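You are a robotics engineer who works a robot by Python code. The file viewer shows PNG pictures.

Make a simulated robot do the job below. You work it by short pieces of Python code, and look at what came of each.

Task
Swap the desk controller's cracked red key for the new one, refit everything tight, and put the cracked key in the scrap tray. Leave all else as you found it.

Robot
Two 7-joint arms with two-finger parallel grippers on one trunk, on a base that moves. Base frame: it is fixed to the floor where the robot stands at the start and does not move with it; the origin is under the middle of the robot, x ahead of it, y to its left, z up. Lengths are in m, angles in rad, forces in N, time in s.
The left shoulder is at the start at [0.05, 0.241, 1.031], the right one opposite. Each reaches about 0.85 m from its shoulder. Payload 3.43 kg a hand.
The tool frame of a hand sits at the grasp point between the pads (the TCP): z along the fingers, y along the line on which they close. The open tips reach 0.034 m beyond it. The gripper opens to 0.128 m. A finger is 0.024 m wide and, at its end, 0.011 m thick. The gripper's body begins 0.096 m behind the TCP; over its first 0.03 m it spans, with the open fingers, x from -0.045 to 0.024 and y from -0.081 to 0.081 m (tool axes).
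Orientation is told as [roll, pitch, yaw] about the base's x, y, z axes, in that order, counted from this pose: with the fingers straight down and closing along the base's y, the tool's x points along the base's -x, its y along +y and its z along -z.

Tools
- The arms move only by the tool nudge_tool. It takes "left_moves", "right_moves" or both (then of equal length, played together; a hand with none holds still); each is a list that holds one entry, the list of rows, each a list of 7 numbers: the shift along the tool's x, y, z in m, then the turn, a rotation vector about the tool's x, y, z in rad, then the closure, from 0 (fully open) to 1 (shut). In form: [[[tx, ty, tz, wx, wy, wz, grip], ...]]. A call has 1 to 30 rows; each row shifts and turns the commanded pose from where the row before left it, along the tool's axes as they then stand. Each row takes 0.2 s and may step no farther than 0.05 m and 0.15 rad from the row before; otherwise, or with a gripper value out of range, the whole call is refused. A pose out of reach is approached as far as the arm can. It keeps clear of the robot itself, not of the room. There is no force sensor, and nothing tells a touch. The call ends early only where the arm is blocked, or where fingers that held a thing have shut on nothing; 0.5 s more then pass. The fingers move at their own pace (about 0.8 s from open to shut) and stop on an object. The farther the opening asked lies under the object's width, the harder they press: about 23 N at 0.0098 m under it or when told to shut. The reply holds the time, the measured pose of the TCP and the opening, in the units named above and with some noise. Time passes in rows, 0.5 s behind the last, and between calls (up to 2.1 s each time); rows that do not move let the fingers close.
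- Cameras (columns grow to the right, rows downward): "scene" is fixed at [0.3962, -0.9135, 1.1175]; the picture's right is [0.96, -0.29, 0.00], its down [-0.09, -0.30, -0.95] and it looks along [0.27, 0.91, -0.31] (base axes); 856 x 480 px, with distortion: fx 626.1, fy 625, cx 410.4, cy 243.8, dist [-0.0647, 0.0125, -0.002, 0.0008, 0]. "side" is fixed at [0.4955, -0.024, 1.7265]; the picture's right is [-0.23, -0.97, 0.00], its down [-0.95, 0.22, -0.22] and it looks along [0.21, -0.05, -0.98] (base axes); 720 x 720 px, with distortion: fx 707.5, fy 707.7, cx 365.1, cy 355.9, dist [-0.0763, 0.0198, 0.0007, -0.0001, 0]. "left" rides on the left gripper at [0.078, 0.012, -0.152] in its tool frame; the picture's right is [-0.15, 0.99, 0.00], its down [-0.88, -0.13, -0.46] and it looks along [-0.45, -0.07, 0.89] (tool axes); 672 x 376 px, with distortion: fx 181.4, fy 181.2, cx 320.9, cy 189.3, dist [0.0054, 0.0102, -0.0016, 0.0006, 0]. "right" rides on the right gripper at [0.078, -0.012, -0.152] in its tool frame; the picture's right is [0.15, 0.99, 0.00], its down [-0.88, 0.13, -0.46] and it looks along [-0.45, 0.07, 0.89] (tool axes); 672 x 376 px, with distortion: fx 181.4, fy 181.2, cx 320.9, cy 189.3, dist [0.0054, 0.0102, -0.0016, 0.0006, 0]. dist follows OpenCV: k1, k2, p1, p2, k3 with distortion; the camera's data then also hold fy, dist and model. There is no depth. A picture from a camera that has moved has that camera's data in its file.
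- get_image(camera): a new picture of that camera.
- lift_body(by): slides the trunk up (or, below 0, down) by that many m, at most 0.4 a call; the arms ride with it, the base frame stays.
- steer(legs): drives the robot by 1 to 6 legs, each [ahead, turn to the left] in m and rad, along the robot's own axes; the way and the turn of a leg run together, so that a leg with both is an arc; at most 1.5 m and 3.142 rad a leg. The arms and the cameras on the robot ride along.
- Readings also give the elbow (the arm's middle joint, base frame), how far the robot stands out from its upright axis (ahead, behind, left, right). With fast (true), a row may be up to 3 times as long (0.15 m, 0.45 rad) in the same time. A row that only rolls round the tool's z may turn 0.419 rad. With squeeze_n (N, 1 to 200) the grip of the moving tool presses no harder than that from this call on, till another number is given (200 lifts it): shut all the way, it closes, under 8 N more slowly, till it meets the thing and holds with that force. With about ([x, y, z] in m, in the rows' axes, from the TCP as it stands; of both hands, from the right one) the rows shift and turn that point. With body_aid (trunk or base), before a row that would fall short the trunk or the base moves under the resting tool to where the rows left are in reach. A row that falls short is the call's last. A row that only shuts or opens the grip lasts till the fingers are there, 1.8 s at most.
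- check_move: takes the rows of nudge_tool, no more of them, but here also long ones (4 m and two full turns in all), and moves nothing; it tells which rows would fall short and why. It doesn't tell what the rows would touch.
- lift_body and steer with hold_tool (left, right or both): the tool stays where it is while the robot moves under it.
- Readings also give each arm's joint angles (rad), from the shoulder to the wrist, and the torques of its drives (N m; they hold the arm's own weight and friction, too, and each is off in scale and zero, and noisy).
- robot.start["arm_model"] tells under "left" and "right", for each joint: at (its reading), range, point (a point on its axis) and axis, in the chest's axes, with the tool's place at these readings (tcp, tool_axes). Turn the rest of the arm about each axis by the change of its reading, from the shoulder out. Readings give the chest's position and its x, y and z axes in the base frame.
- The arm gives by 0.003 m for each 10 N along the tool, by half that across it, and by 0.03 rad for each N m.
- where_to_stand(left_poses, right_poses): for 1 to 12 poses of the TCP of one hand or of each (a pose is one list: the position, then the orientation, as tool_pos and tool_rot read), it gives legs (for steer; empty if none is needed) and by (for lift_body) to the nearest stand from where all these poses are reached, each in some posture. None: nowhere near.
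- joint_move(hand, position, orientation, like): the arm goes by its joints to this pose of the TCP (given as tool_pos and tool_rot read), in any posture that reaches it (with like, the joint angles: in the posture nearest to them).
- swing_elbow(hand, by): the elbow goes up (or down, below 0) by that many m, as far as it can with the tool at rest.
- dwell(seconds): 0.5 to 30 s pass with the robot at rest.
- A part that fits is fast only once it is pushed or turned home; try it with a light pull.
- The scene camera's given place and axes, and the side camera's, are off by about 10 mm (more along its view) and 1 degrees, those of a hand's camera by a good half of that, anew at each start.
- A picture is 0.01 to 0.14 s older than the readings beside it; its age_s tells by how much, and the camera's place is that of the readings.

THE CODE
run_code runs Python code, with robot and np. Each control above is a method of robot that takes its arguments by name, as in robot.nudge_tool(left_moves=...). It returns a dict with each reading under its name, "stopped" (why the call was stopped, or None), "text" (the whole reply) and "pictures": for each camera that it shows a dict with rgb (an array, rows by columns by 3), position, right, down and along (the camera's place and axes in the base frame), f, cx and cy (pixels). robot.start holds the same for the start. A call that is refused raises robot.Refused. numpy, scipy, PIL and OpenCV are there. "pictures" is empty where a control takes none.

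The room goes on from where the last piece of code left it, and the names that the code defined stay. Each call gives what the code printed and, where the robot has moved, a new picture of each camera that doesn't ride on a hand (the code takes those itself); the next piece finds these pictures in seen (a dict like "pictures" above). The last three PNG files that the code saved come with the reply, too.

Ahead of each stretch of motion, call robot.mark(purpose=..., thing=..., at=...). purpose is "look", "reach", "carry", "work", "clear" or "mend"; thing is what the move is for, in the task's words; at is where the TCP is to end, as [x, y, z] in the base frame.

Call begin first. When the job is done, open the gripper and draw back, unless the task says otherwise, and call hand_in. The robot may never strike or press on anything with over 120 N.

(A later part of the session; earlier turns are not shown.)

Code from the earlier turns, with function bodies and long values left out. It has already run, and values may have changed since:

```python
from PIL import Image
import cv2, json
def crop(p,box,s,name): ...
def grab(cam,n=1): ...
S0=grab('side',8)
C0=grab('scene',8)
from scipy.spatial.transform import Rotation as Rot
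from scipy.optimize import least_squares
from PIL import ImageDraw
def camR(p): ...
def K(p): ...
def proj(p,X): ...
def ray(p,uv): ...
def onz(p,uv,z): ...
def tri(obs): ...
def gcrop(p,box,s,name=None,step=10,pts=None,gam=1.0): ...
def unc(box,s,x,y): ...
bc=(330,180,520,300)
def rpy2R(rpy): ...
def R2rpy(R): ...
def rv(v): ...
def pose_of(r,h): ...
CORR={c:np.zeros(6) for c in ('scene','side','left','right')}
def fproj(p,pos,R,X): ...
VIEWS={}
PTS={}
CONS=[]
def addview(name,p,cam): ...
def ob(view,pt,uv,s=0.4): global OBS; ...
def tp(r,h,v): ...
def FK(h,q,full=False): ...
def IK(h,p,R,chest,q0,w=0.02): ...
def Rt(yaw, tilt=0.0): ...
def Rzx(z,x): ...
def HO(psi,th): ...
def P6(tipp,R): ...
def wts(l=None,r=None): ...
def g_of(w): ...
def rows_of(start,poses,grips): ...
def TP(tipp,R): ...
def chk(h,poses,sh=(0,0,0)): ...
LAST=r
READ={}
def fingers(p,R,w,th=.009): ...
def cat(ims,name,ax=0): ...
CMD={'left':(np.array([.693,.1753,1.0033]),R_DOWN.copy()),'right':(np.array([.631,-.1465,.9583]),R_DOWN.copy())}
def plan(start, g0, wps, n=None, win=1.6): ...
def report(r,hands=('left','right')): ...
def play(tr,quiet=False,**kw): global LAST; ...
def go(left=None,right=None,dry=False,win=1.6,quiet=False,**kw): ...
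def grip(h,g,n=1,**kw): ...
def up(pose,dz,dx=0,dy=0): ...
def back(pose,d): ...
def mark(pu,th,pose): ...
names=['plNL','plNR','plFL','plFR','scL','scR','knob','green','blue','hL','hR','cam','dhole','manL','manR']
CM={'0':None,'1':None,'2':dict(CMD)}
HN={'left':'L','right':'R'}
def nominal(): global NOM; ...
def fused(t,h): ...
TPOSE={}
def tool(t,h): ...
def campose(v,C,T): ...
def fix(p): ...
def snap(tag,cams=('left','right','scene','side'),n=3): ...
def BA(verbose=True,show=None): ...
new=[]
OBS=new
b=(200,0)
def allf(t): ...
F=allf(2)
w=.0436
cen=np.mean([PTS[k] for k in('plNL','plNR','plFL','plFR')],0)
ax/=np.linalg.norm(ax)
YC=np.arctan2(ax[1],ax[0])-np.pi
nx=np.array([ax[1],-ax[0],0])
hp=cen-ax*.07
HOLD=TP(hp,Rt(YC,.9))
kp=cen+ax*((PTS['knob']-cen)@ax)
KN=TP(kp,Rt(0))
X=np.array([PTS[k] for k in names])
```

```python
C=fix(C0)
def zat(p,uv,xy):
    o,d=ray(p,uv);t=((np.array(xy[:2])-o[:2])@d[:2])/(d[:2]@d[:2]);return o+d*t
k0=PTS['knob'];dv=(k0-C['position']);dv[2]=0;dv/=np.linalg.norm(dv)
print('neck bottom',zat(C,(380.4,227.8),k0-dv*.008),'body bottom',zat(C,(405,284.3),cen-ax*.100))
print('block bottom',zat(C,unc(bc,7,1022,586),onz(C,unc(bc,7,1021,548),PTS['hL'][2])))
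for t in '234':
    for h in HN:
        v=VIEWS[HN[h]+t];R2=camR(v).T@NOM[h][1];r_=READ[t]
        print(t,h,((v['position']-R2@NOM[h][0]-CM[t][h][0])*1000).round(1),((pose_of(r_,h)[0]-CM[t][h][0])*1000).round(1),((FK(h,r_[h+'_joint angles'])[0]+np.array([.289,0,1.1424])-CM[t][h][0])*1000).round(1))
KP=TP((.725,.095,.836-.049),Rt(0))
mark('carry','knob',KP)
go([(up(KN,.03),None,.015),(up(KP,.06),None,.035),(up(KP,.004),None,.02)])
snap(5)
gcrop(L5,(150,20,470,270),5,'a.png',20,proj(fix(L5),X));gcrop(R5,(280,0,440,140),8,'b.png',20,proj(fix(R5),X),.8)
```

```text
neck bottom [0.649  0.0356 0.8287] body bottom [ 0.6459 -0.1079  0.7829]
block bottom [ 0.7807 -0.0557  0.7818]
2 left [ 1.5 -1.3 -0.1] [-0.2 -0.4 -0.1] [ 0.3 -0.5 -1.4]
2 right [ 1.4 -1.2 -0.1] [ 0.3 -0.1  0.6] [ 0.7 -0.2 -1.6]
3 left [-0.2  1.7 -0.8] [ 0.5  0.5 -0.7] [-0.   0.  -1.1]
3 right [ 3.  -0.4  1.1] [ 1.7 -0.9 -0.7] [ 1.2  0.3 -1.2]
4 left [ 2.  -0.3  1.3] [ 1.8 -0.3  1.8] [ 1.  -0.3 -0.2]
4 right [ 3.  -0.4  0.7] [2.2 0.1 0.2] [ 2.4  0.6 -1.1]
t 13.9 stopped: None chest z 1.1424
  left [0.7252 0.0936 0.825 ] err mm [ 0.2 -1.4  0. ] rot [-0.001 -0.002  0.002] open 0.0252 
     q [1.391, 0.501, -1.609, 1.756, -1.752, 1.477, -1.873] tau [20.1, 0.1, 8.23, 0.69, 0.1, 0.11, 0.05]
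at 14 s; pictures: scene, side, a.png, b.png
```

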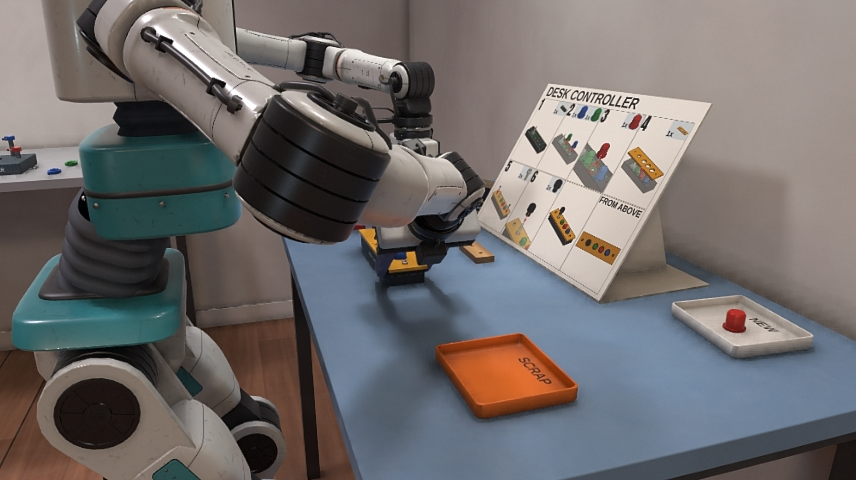

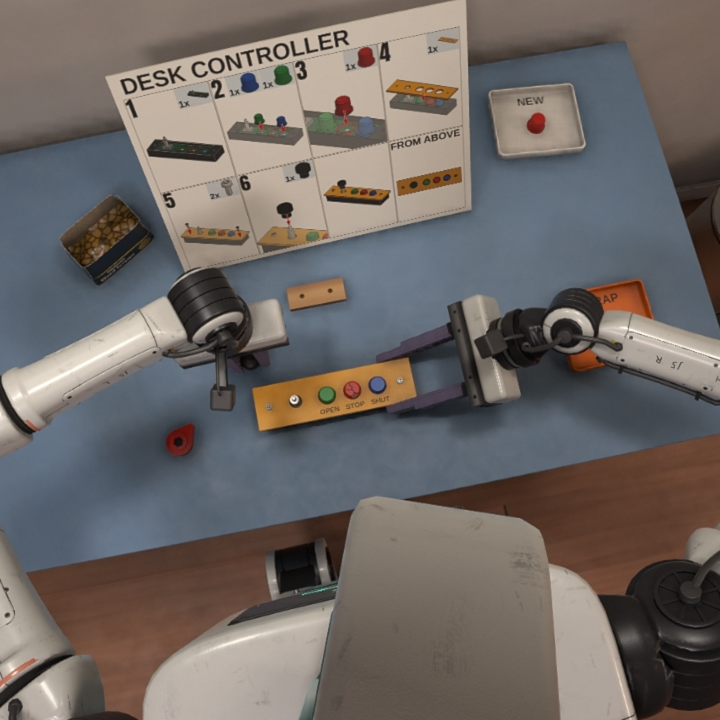

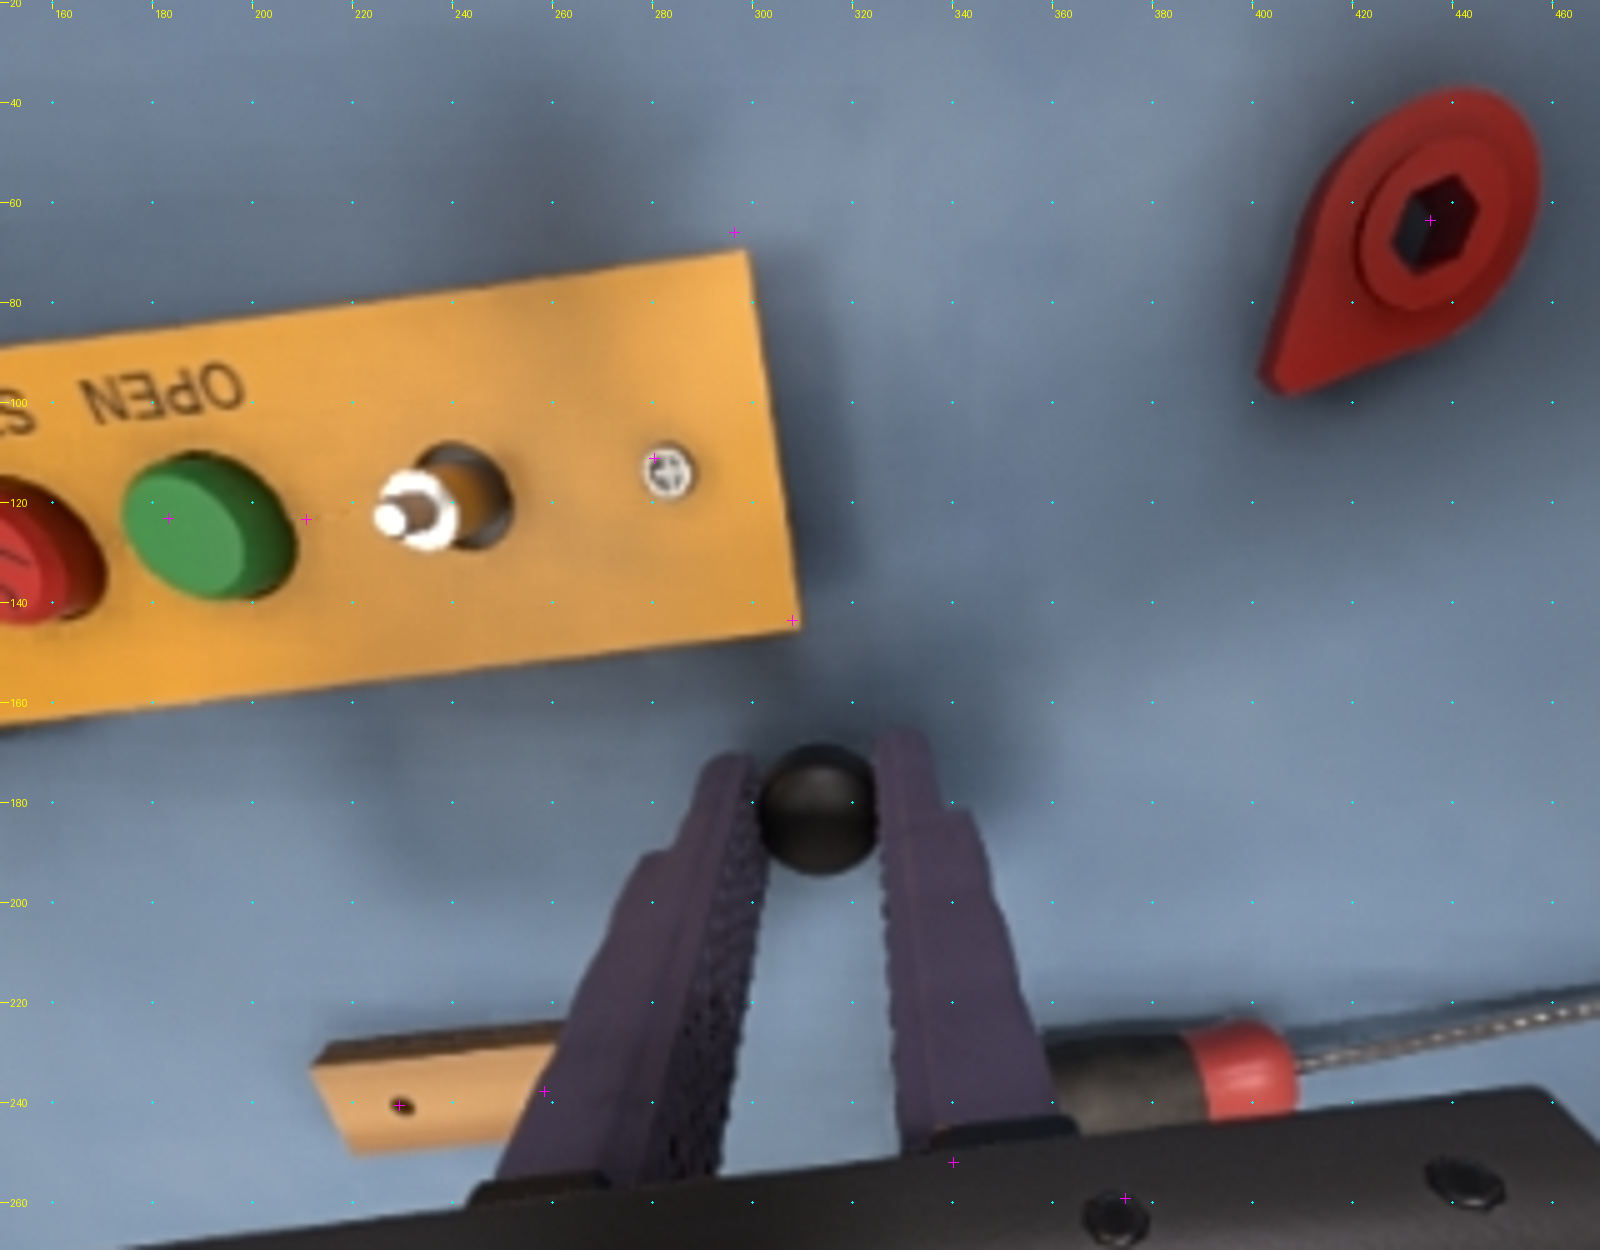

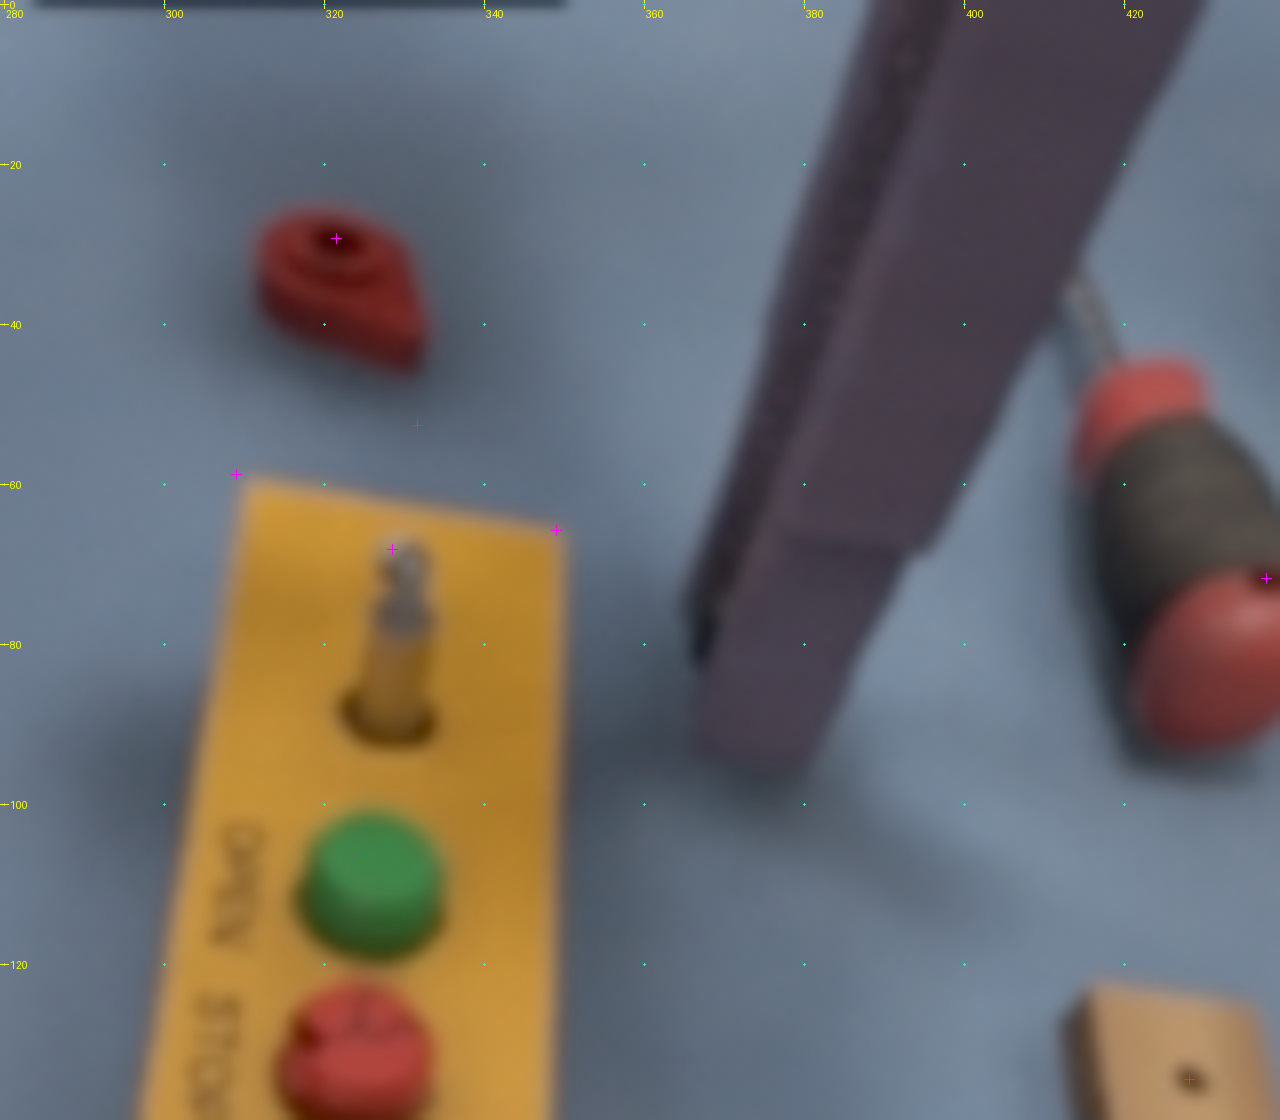

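```python
def rect(p,c,hx,hy,res,name=None,gam=1.,grid=0,stretch=False,e1=(1,0,0),e2=(0,1,0),raw=False):
    # top view: +x (e1) up, +y (e2) to the left
    xs=np.arange(hx,-hx-1e-9,-res);ys=np.arange(hy,-hy-1e-9,-res)
    G=np.array(c,float)+xs[:,None,None]*np.array(e1,float)+ys[None,:,None]*np.array(e2,float)
    uv=fproj(p,p['position'],camR(p),G.reshape(-1,3)).reshape(len(xs),len(ys),2).astype(np.float32)
    a=cv2.remap(p['rgb'].astype(np.float32),uv[...,0],uv[...,1],cv2.INTER_LANCZOS4)
    if raw: return a,xs,ys
    if stretch: a=(a-a.min())/(a.max()-a.min())*255
    im=Image.fromarray((255*(np.clip(a,0,255)/255)**gam).astype(np.uint8));d=ImageDraw.Draw(im)
    if grid:
        for gx in np.arange(-int(hx/grid),int(hx/grid)+1)*grid:
            for gy in np.arange(-int(hy/grid),int(hy/grid)+1)*grid:
                u=(hy-gy)/res;v=(hx-gx)/res;d.ellipse([u-1,v-1,u+1,v+1],fill='cyan')
        u=hy/res;v=hx/res;d.line([u-5,v,u+5,v],fill='magenta');d.line([u,v-5,u,v+5],fill='magenta')
    if name: im.save(name)
    return im
ims=[]
for v,xy,b in((L5,(666,473),(150,20)),(L4,(973,325),(150,100)),(L3,(971,337),(150,100)),(L4,(296,403),(150,100)),(L3,(267,418),(150,100)),(L2,(364,348),(150,100))):
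    c=onz(fix(v),unc(b,5,*xy),.8144);print(c);ims.append(rect(fix(v),c,.007,.007,.00004,stretch=True))
cat([cat(ims[:3],None),cat(ims[3:],None)],'a.png',1)
cat([rect(fix(v),(.82,.2,.797),.03,.12,.00015,grid=.01) for v in(S0,L1)],'b.png',1)
print(PTS['tip'],PTS['dhole'])
```

```text
[0.6548 0.0808 0.8144]
[0.6549 0.0798 0.8144]
[0.6523 0.0794 0.8144]
[ 0.6498 -0.0956  0.8144]
[ 0.6475 -0.0955  0.8144]
[ 0.6469 -0.0958  0.8144]
[0.8135 0.2998 0.7866] [0.82   0.1116 0.8116]
at 14 s; pictures: a.png, b.png
```

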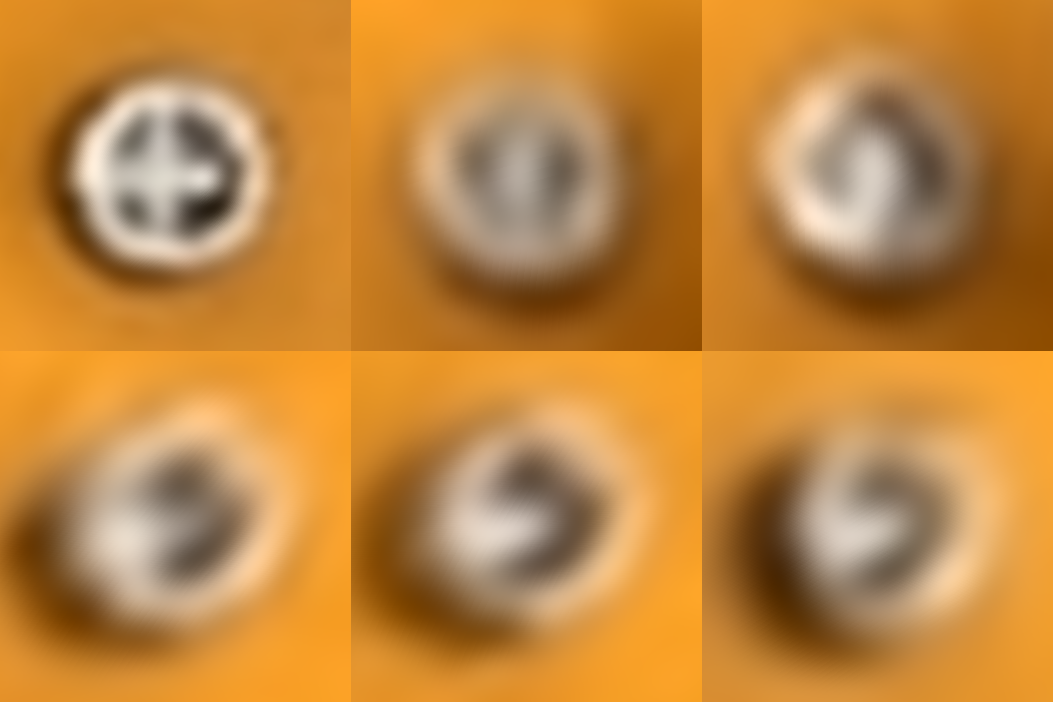

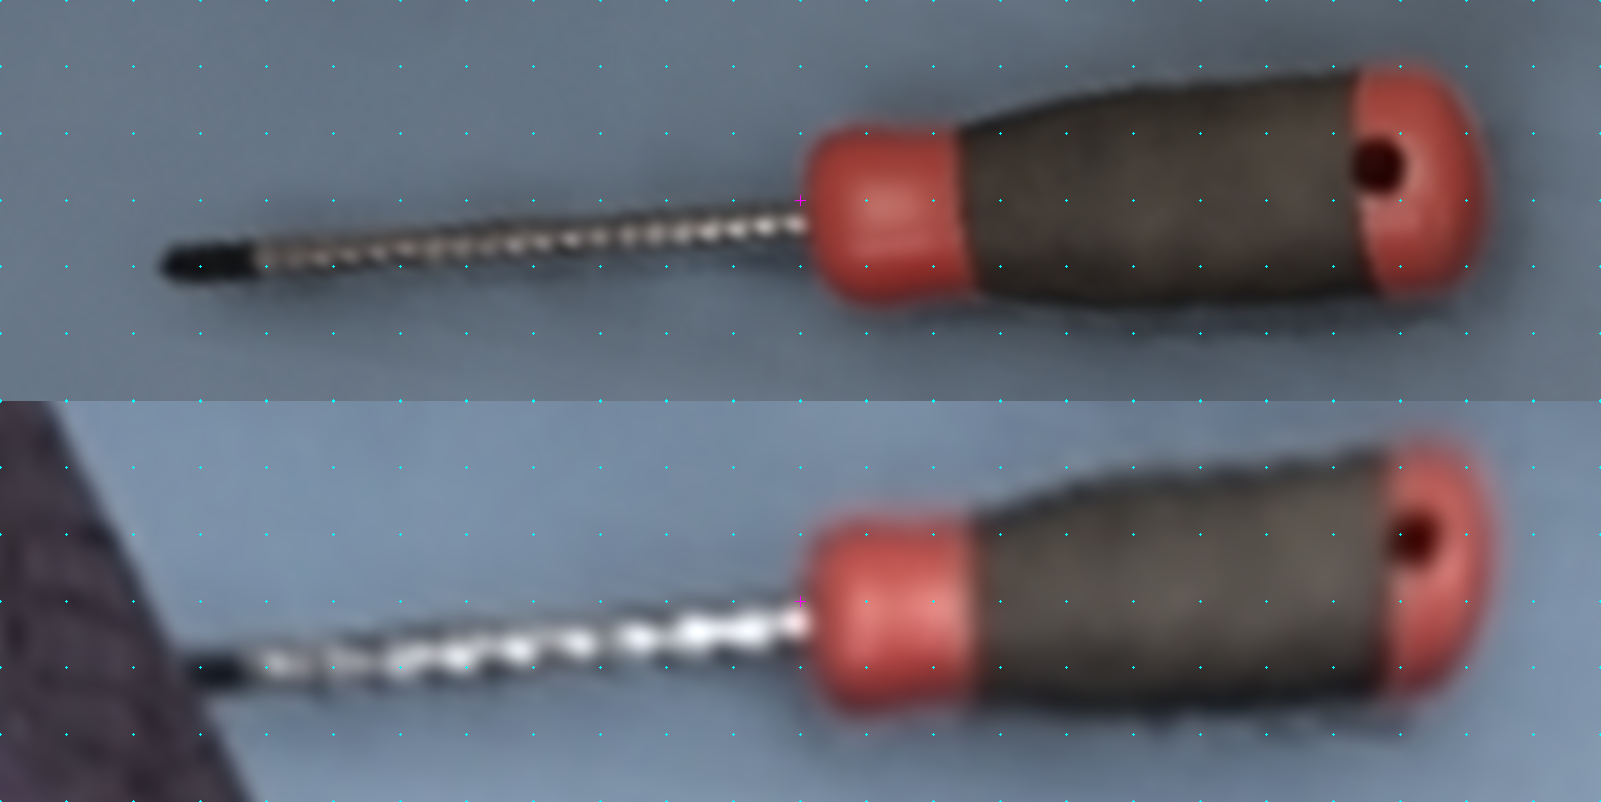

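```python
ZT=.782
dtip=np.array([.8135,.2998,.7866]);dd=dtip-np.array([.8225,.11,.799]);dd/=np.linalg.norm(dd)
DL=.2035;dbutt=dtip-dd*DL;gp=dbutt+dd*.045
YD=np.arctan2(dd[1],dd[0])-np.pi
Rp=Rt(YD,.35);s=(gp[2]-(ZT+.002+.012*np.sin(.35)))/np.cos(.35)
DP=TP(gp+Rp[:,2]*s,Rp);print(gp,s,DP[0],dd)
d_in=Rp.T@dd;g_in=Rp.T@(gp-DP[0]);th=np.arcsin(d_in[2]);print(d_in,g_in,th)
def HOp(g,psi):
    R=HO(psi,th);return (np.array(g)-R@g_in,R)
def simq(h,poses,q=None,ch=None):
    q=np.array(LAST[h+'_joint angles']) if q is None else q;ch=np.array(LAST['chest position']) if ch is None else ch;out=[]
    for p,R in poses:
        q,e,er=IK(h,p,R,ch,q,.05);out.append((q,e,er))
    return out
for g,psi in [((.72,.06,.99),1.0),((.72,.06,.99),1.2),((.72,.06,.99),1.4),((.76,.10,.99),1.0),((.76,.10,.99),.8),((.76,.10,.99),1.2)]:
    H=HOp(g,psi)
    wps=[(up(HOLD,.06),None,.04),(back(DP,.06),None,.04),(DP,None,.04),(up(DP,.05),None,.04),(H,None,.04)]
    n=plan(CMD['right'],1,wps);P_,G=plan(CMD['right'],1,wps,n)
    o=simq('right',P_);tipz=[(p+R@(g_in+d_in*(DL-.045))) for p,R in P_]
    print(g,psi,n,o[-1][0].round(2),max(x[1] for x in o).round(4),np.abs(np.diff([x[0] for x in o],axis=0)).max(0).round(2))
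print(np.array(tipz)[-22:].round(3))
```

```text
[0.821  0.1418 0.7969] 0.009375150002933137 [0.8214 0.1334 0.8201] [-0.0473  0.9968 -0.0651]
[ 0.915  -0.      0.4033] [-0.      0.      0.0246] 0.4151661999837719
(0.72, 0.06, 0.99) 1.0 33 [ 1.72  0.72 -1.91  2.34 -2.86  0.6  -1.73] 0.0001 [0.1  0.18 0.04 0.26 0.11 0.08 0.17]
(0.72, 0.06, 0.99) 1.2 34 [ 1.83  0.75 -2.04  2.22 -2.78  0.22 -1.86] 0.0001 [0.1  0.18 0.04 0.26 0.11 0.1  0.16]
(0.72, 0.06, 0.99) 1.4 35 [ 1.99  0.67 -2.23  2.05 -2.55 -0.16 -2.1 ] 0.0001 [0.1  0.18 0.09 0.26 0.11 0.12 0.16]
(0.76, 0.1, 0.99) 1.0 33 [ 1.77  0.54 -1.94  2.14 -2.86  0.54 -1.64] 0.0001 [0.1  0.18 0.04 0.26 0.11 0.08 0.15]
(0.76, 0.1, 0.99) 0.8 32 [ 1.7   0.45 -1.87  2.21 -2.86  0.9  -1.56] 0.0001 [0.09 0.18 0.07 0.26 0.11 0.08 0.16]
(0.76, 0.1, 0.99) 1.2 34 [ 1.81  0.58 -2.    2.02 -2.71  0.19 -1.87] 0.0001 [0.1  0.18 0.04 0.26 0.11 0.1  0.16]
[[0.799 0.296 0.839]
 [0.783 0.29  0.84 ]
 [0.769 0.283 0.84 ]
 [0.755 0.275 0.84 ]
 [0.743 0.266 0.838]
 [0.732 0.256 0.836]
 [0.722 0.245 0.834]
 [0.714 0.234 0.831]
 [0.708 0.222 0.828]
 [0.704 0.209 0.824]
 [0.701 0.197 0.821]
 [0.701 0.185 0.819]
 [0.702 0.172 0.816]
 [0.705 0.16  0.815]
 [0.709 0.149 0.814]
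 [0.715 0.139 0.814]
 [0.722 0.129 0.815]
 [0.73  0.12  0.817]
 [0.738 0.113 0.82 ]
 [0.748 0.106 0.825]
 [0.757 0.101 0.829]
 [0.76  0.1   0.832]]
at 14 s; pictures: none, as the robot has not moved
```

```python
Rp=Rt(YD-np.pi,-.35)
DP=TP(gp+Rp[:,2]*s,Rp);d_in=Rp.T@dd;g_in=Rp.T@(gp-DP[0]);th=np.arcsin(d_in[2]);print(d_in,g_in,th)
def HOp(g,psi):
    R=HO(psi,th)@rv([0,0,np.pi]);return (np.array(g)-R@g_in,R)
def roll(pose,a): return (pose[0],pose[1]@rv([0,0,a]))
def lean(yaw,l,dirn=np.pi/2):
    # fingers down, yawed, then swung by l toward the horizontal direction dirn
    return rv(np.array([np.sin(dirn),-np.cos(dirn),0])*l)@Rt(yaw)
print(np.abs(lean(YD-np.pi,.35,YD+np.pi)-Rp).max())
for g,psi in [((.74,.07,.99),.6),((.74,.07,.99),.8),((.74,.07,.99),1.0),((.76,.03,.99),.7)]:
    H=HOp(g,psi)
    wps=[(up(back(HOLD,.01),.04),None,.04),(TP((.70,-.05,.88),lean(-2.9,.6)),None,.04),(back(DP,.06),None,.04),(DP,None,.04),(up(DP,.07,-.01),None,.04),(H,None,.04)]
    n=plan(CMD['right'],1,wps);P_,G=plan(CMD['right'],1,wps,n)
    o=simq('right',P_);tipz=[(p+R@(g_in+d_in*(DL-.045))) for p,R in P_]
    print(g,psi,n,o[-1][0].round(2),max(x[1] for x in o).round(4),np.max([x[0] for x in o],0).round(2))
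print(np.c_[np.array(tipz),[x[0] for x in o]][::2].round(3))
```

```text
[-0.915  -0.      0.4033] [ 0.     -0.      0.0246] 0.41516619998377197
1.1449174941446927e-16
(0.74, 0.07, 0.99) 0.6 47 [ 1.95  0.28 -2.07  2.34 -2.86  1.19  2.  ] 0.0 [ 1.95  1.18 -1.28  2.34 -1.26  1.32  2.52]
(0.74, 0.07, 0.99) 0.8 48 [ 1.59  0.58 -1.78  2.33 -2.86  0.95  1.46] 0.0002 [ 1.84  1.18 -1.28  2.33 -1.26  1.31  2.52]
(0.74, 0.07, 0.99) 1.0 50 [ 1.75  0.67 -1.94  2.26 -2.86  0.55  1.44] 0.0 [ 1.77  1.18 -1.28  2.26 -1.26  1.3   2.52]
(0.76, 0.03, 0.99) 0.7 48 [ 1.55  0.68 -1.74  2.36 -2.86  0.99  1.43] 0.0003 [ 1.85  1.18 -1.28  2.36 -1.26  1.31  2.52]
[[ 0.646 -0.128  0.665  0.845  1.143 -1.299  2.071 -1.268  0.713 -1.02 ]
 [ 0.634 -0.132  0.704  0.942  1.172 -1.279  2.137 -1.296  0.769 -0.754]
 [ 0.61  -0.125  0.72   1.024  1.121 -1.303  2.148 -1.408  0.814 -0.333]
 [ 0.588 -0.11   0.742  1.103  1.055 -1.318  2.135 -1.478  0.89   0.051]
 [ 0.571 -0.089  0.769  1.177  0.977 -1.329  2.097 -1.5    0.981  0.388]
 [ 0.561 -0.062  0.8    1.245  0.894 -1.341  2.033 -1.484  1.072  0.684]
 [ 0.567 -0.018  0.821  1.291  0.795 -1.364  1.96  -1.505  1.115  0.989]
 [ 0.588  0.04   0.833  1.321  0.676 -1.394  1.879 -1.568  1.128  1.313]
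 [ 0.618  0.098  0.842  1.347  0.551 -1.418  1.772 -1.608  1.152  1.611]
 [ 0.657  0.151  0.848  1.369  0.423 -1.436  1.638 -1.625  1.184  1.878]
 [ 0.703  0.2    0.851  1.388  0.289 -1.447  1.471 -1.62   1.22   2.111]
 [ 0.753  0.241  0.85   1.402  0.146 -1.452  1.266 -1.6    1.258  2.309]
 [ 0.804  0.275  0.841  1.408 -0.012 -1.451  1.012 -1.572  1.292  2.458]
 [ 0.812  0.298  0.804  1.356 -0.117 -1.477  0.856 -1.589  1.244  2.451]
 [ 0.797  0.296  0.853  1.446 -0.074 -1.457  0.997 -1.584  1.312  2.518]
 [ 0.768  0.276  0.851  1.501 -0.014 -1.509  1.193 -1.674  1.309  2.472]
 [ 0.744  0.25   0.843  1.555  0.044 -1.562  1.383 -1.779  1.297  2.419]
 [ 0.726  0.221  0.835  1.609  0.1   -1.616  1.566 -1.896  1.282  2.361]
 [ 0.715  0.188  0.826  1.662  0.158 -1.673  1.739 -2.027  1.262  2.299]
 [ 0.711  0.154  0.819  1.711  0.22  -1.733  1.902 -2.175  1.237  2.228]
 [ 0.715  0.12   0.815  1.756  0.288 -1.801  2.051 -2.341  1.202  2.143]
 [ 0.725  0.087  0.815  1.796  0.369 -1.878  2.18  -2.526  1.15   2.042]
 [ 0.74   0.058  0.82   1.832  0.466 -1.962  2.283 -2.726  1.067  1.92 ]
 [ 0.757  0.034  0.829  1.663  0.639 -1.845  2.349 -2.862  0.994  1.573]]
at 14 s; pictures: none, as the robot has not moved
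```

```python
KP=up(KP,.0012)
go([(KP,None,.003)],win=1)
KPread=LAST
mark('clear','knob and desk controller',up(KP,.05))
play({'left':([CMD['left']],[g_of(.042)]),'right':([CMD['right']],[g_of(.074)])},quiet=True)
LW=(np.array([.68,.19,1.07]),Rt(0))
Lw=[(up(KP,.05),None,.025),(LW,g_of(.056),.045)]
Rw=[(up(back(HOLD,.01),.04),None,.02),(TP((.70,-.08,.88),lean(-2.9,.6)),None,.04,.145),(back(DP,.055),g_of(.058),.04,.145)]
go(Lw,Rw,dry=True)
mark('reach','screwdriver',DP)
go(Lw,Rw)
snap(6)
X2=np.array([gp,dtip,dbutt,PTS['dhole'],PTS['hL'],PTS['hR'],PTS['cam'],PTS['manL']])
gcrop(L6,(150,40,470,270),5,'a.png',20,proj(fix(L6),X2));gcrop(R6,(160,20,560,270),4,'b.png',20,proj(fix(R6),X2),.8)
```

```text
t 14.5 stopped: None chest z 1.1424
  left [0.7244 0.0938 0.8229] err mm [-0.6 -1.2  0.7] rot [-0.001 -0.002  0.002] open 0.0252 
     q [1.388, 0.501, -1.611, 1.754, -1.756, 1.473, -1.874] tau [19.21, -0.71, 7.91, 0.66, 0.01, -0.05, 0.04]
26 rows: every row is in reach
t 20.9 stopped: None chest z 1.1419
  left [0.6811 0.1915 1.0677] err mm [ 1.1  1.5 -2.3] rot [-0.002 -0.002  0.003] open 0.0544 
     q [1.948, 0.808, -1.491, 1.929, -1.196, 1.801, -1.965] tau [16.44, -1.27, 7.4, -1.18, 0.05, -0.02, 0.03]
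  right [0.8224 0.1137 0.8722] err mm [ 0.1 -0.8  0.5] rot [-0.004  0.005  0.001] open 0.0598 
     q [1.426, -0.052, -1.48, 0.937, -1.529, 1.29, 2.473] tau [16.57, -0.79, 5.14, 0.27, -0.15, -0.33, 0.31]
at 21 s; pictures: scene, side, a.png, b.png
```

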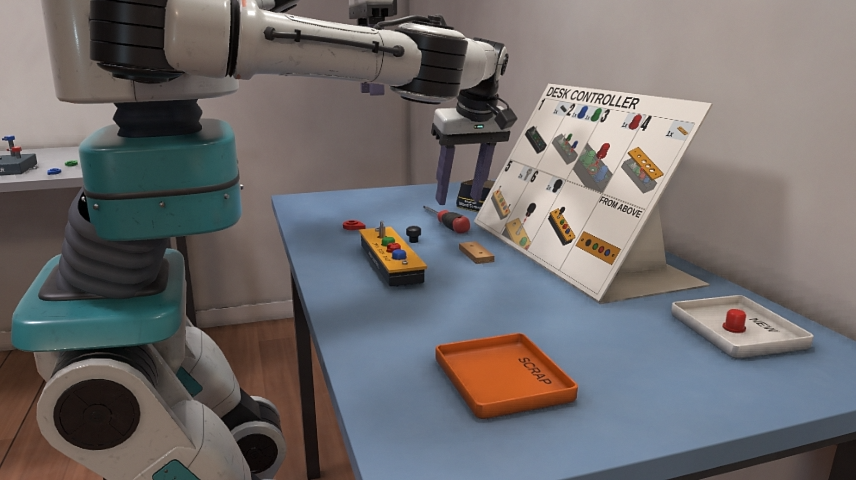

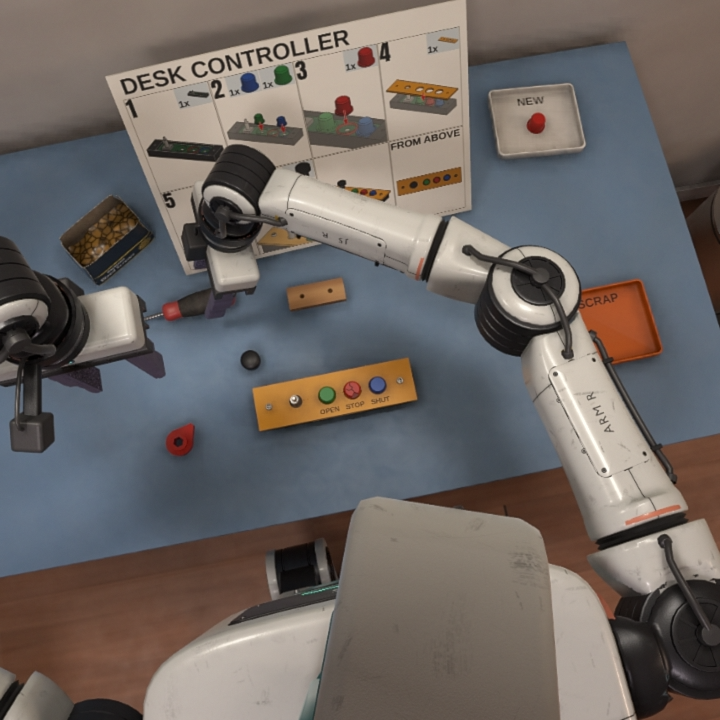

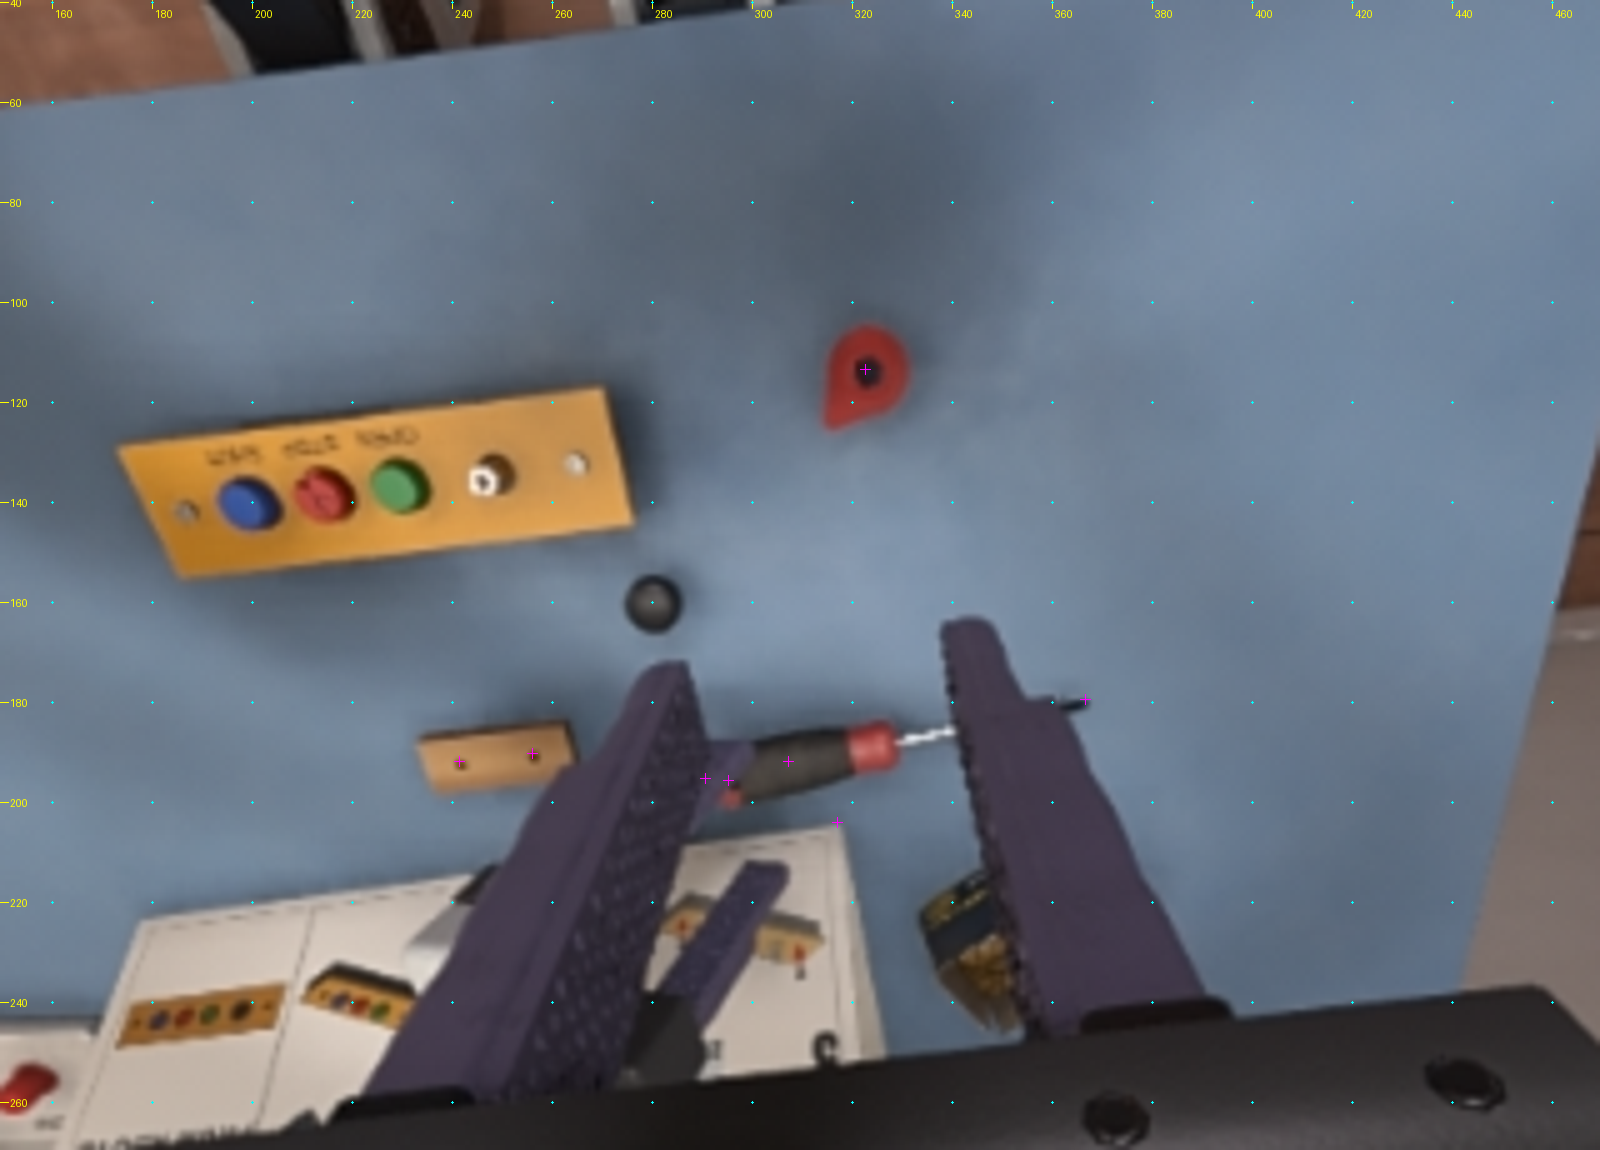

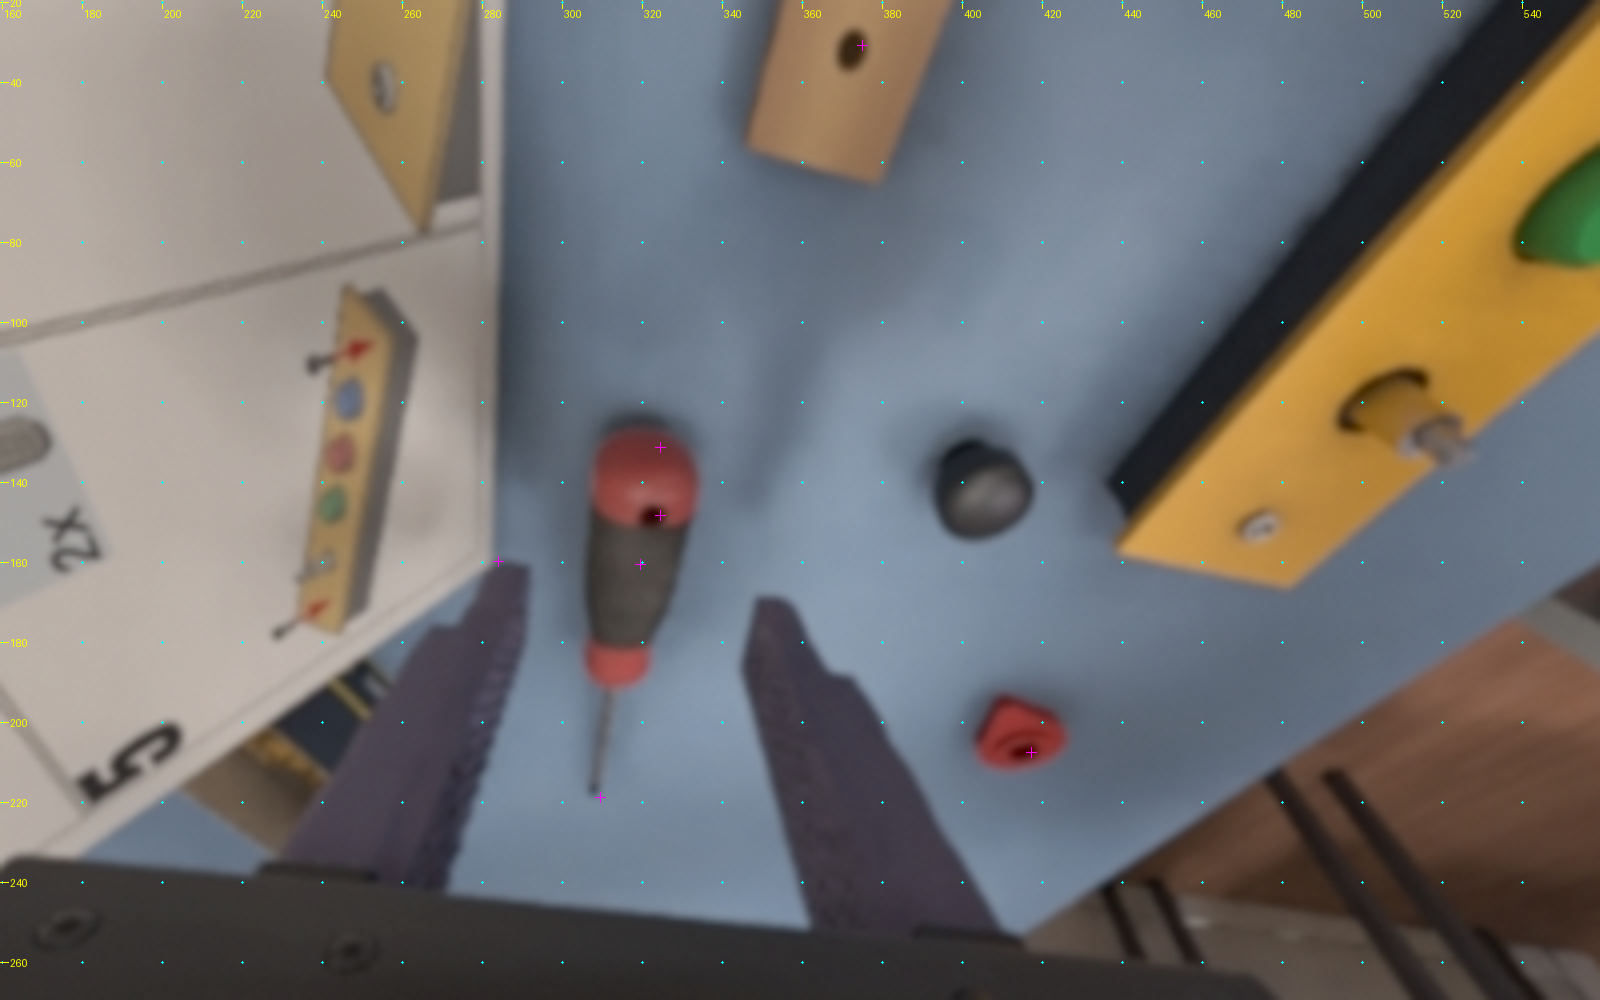

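```python
b=(160,20)
for k,xy in dict(hL=(852,50.5),dhole=(652,517),tip=(594,797),cam=(1023,753),plFL6=(1119,551),plNL6=(1290,587),scL6=(1262,526)).items(): ob('R6',k,unc(b,4,*xy),.7 if k in('tip','plFL6') else .4)
b=(150,40)
for k,xy in dict(plNL6=(603,386),plFL6=(635,524),plFR6=(181,578),plNR6=(116,447),scL6=(576,464),scR6=(185,511.5),cam=(868,372),hL=(534,756),hR=(461,764),manL=(841,825),manR=(141,920),tip=(1089,703)).items(): ob('L6',k,unc(b,5,*xy),.35)
ob('L5','cam',unc((150,20),5,1435,224),.4);ob('L5','hR',unc((150,20),5,402.5,1107),.3)
ob('L3','cam',unc((150,100),5,1493,174),.4);ob('L3','hL',unc((150,100),5,790,743),.3)
ob('R3','hL',unc((240,20),5,950,574),.3);ob('R3','hR',unc((240,20),5,973,694.5),.3)
ob('R5','cam',unc((280,0),8,337,240),.4);ob('R5','hL',unc((280,0),8,1191,1080),.3)
# opposite pad corners of the own fingers (pad faces sit ~0.6 mm outside the read opening)
for q,xy in [((.012,-.0305,.034),(531,566)),((-.012,-.0305,.034),(527,641)),((.012,.0305,.034),(756,595)),((-.012,.0305,.034),(740,672))]: ob('R6',('right',q),unc((160,20),4,*xy),.6)
gcrop(S6,(230,330,440,460),7,'a.png',0);gcrop(C6,(340,190,510,295),9,'b.png',10,proj(fix(C6),allf(6)))
```

```text
at 21 s; pictures: a.png, b.png
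```

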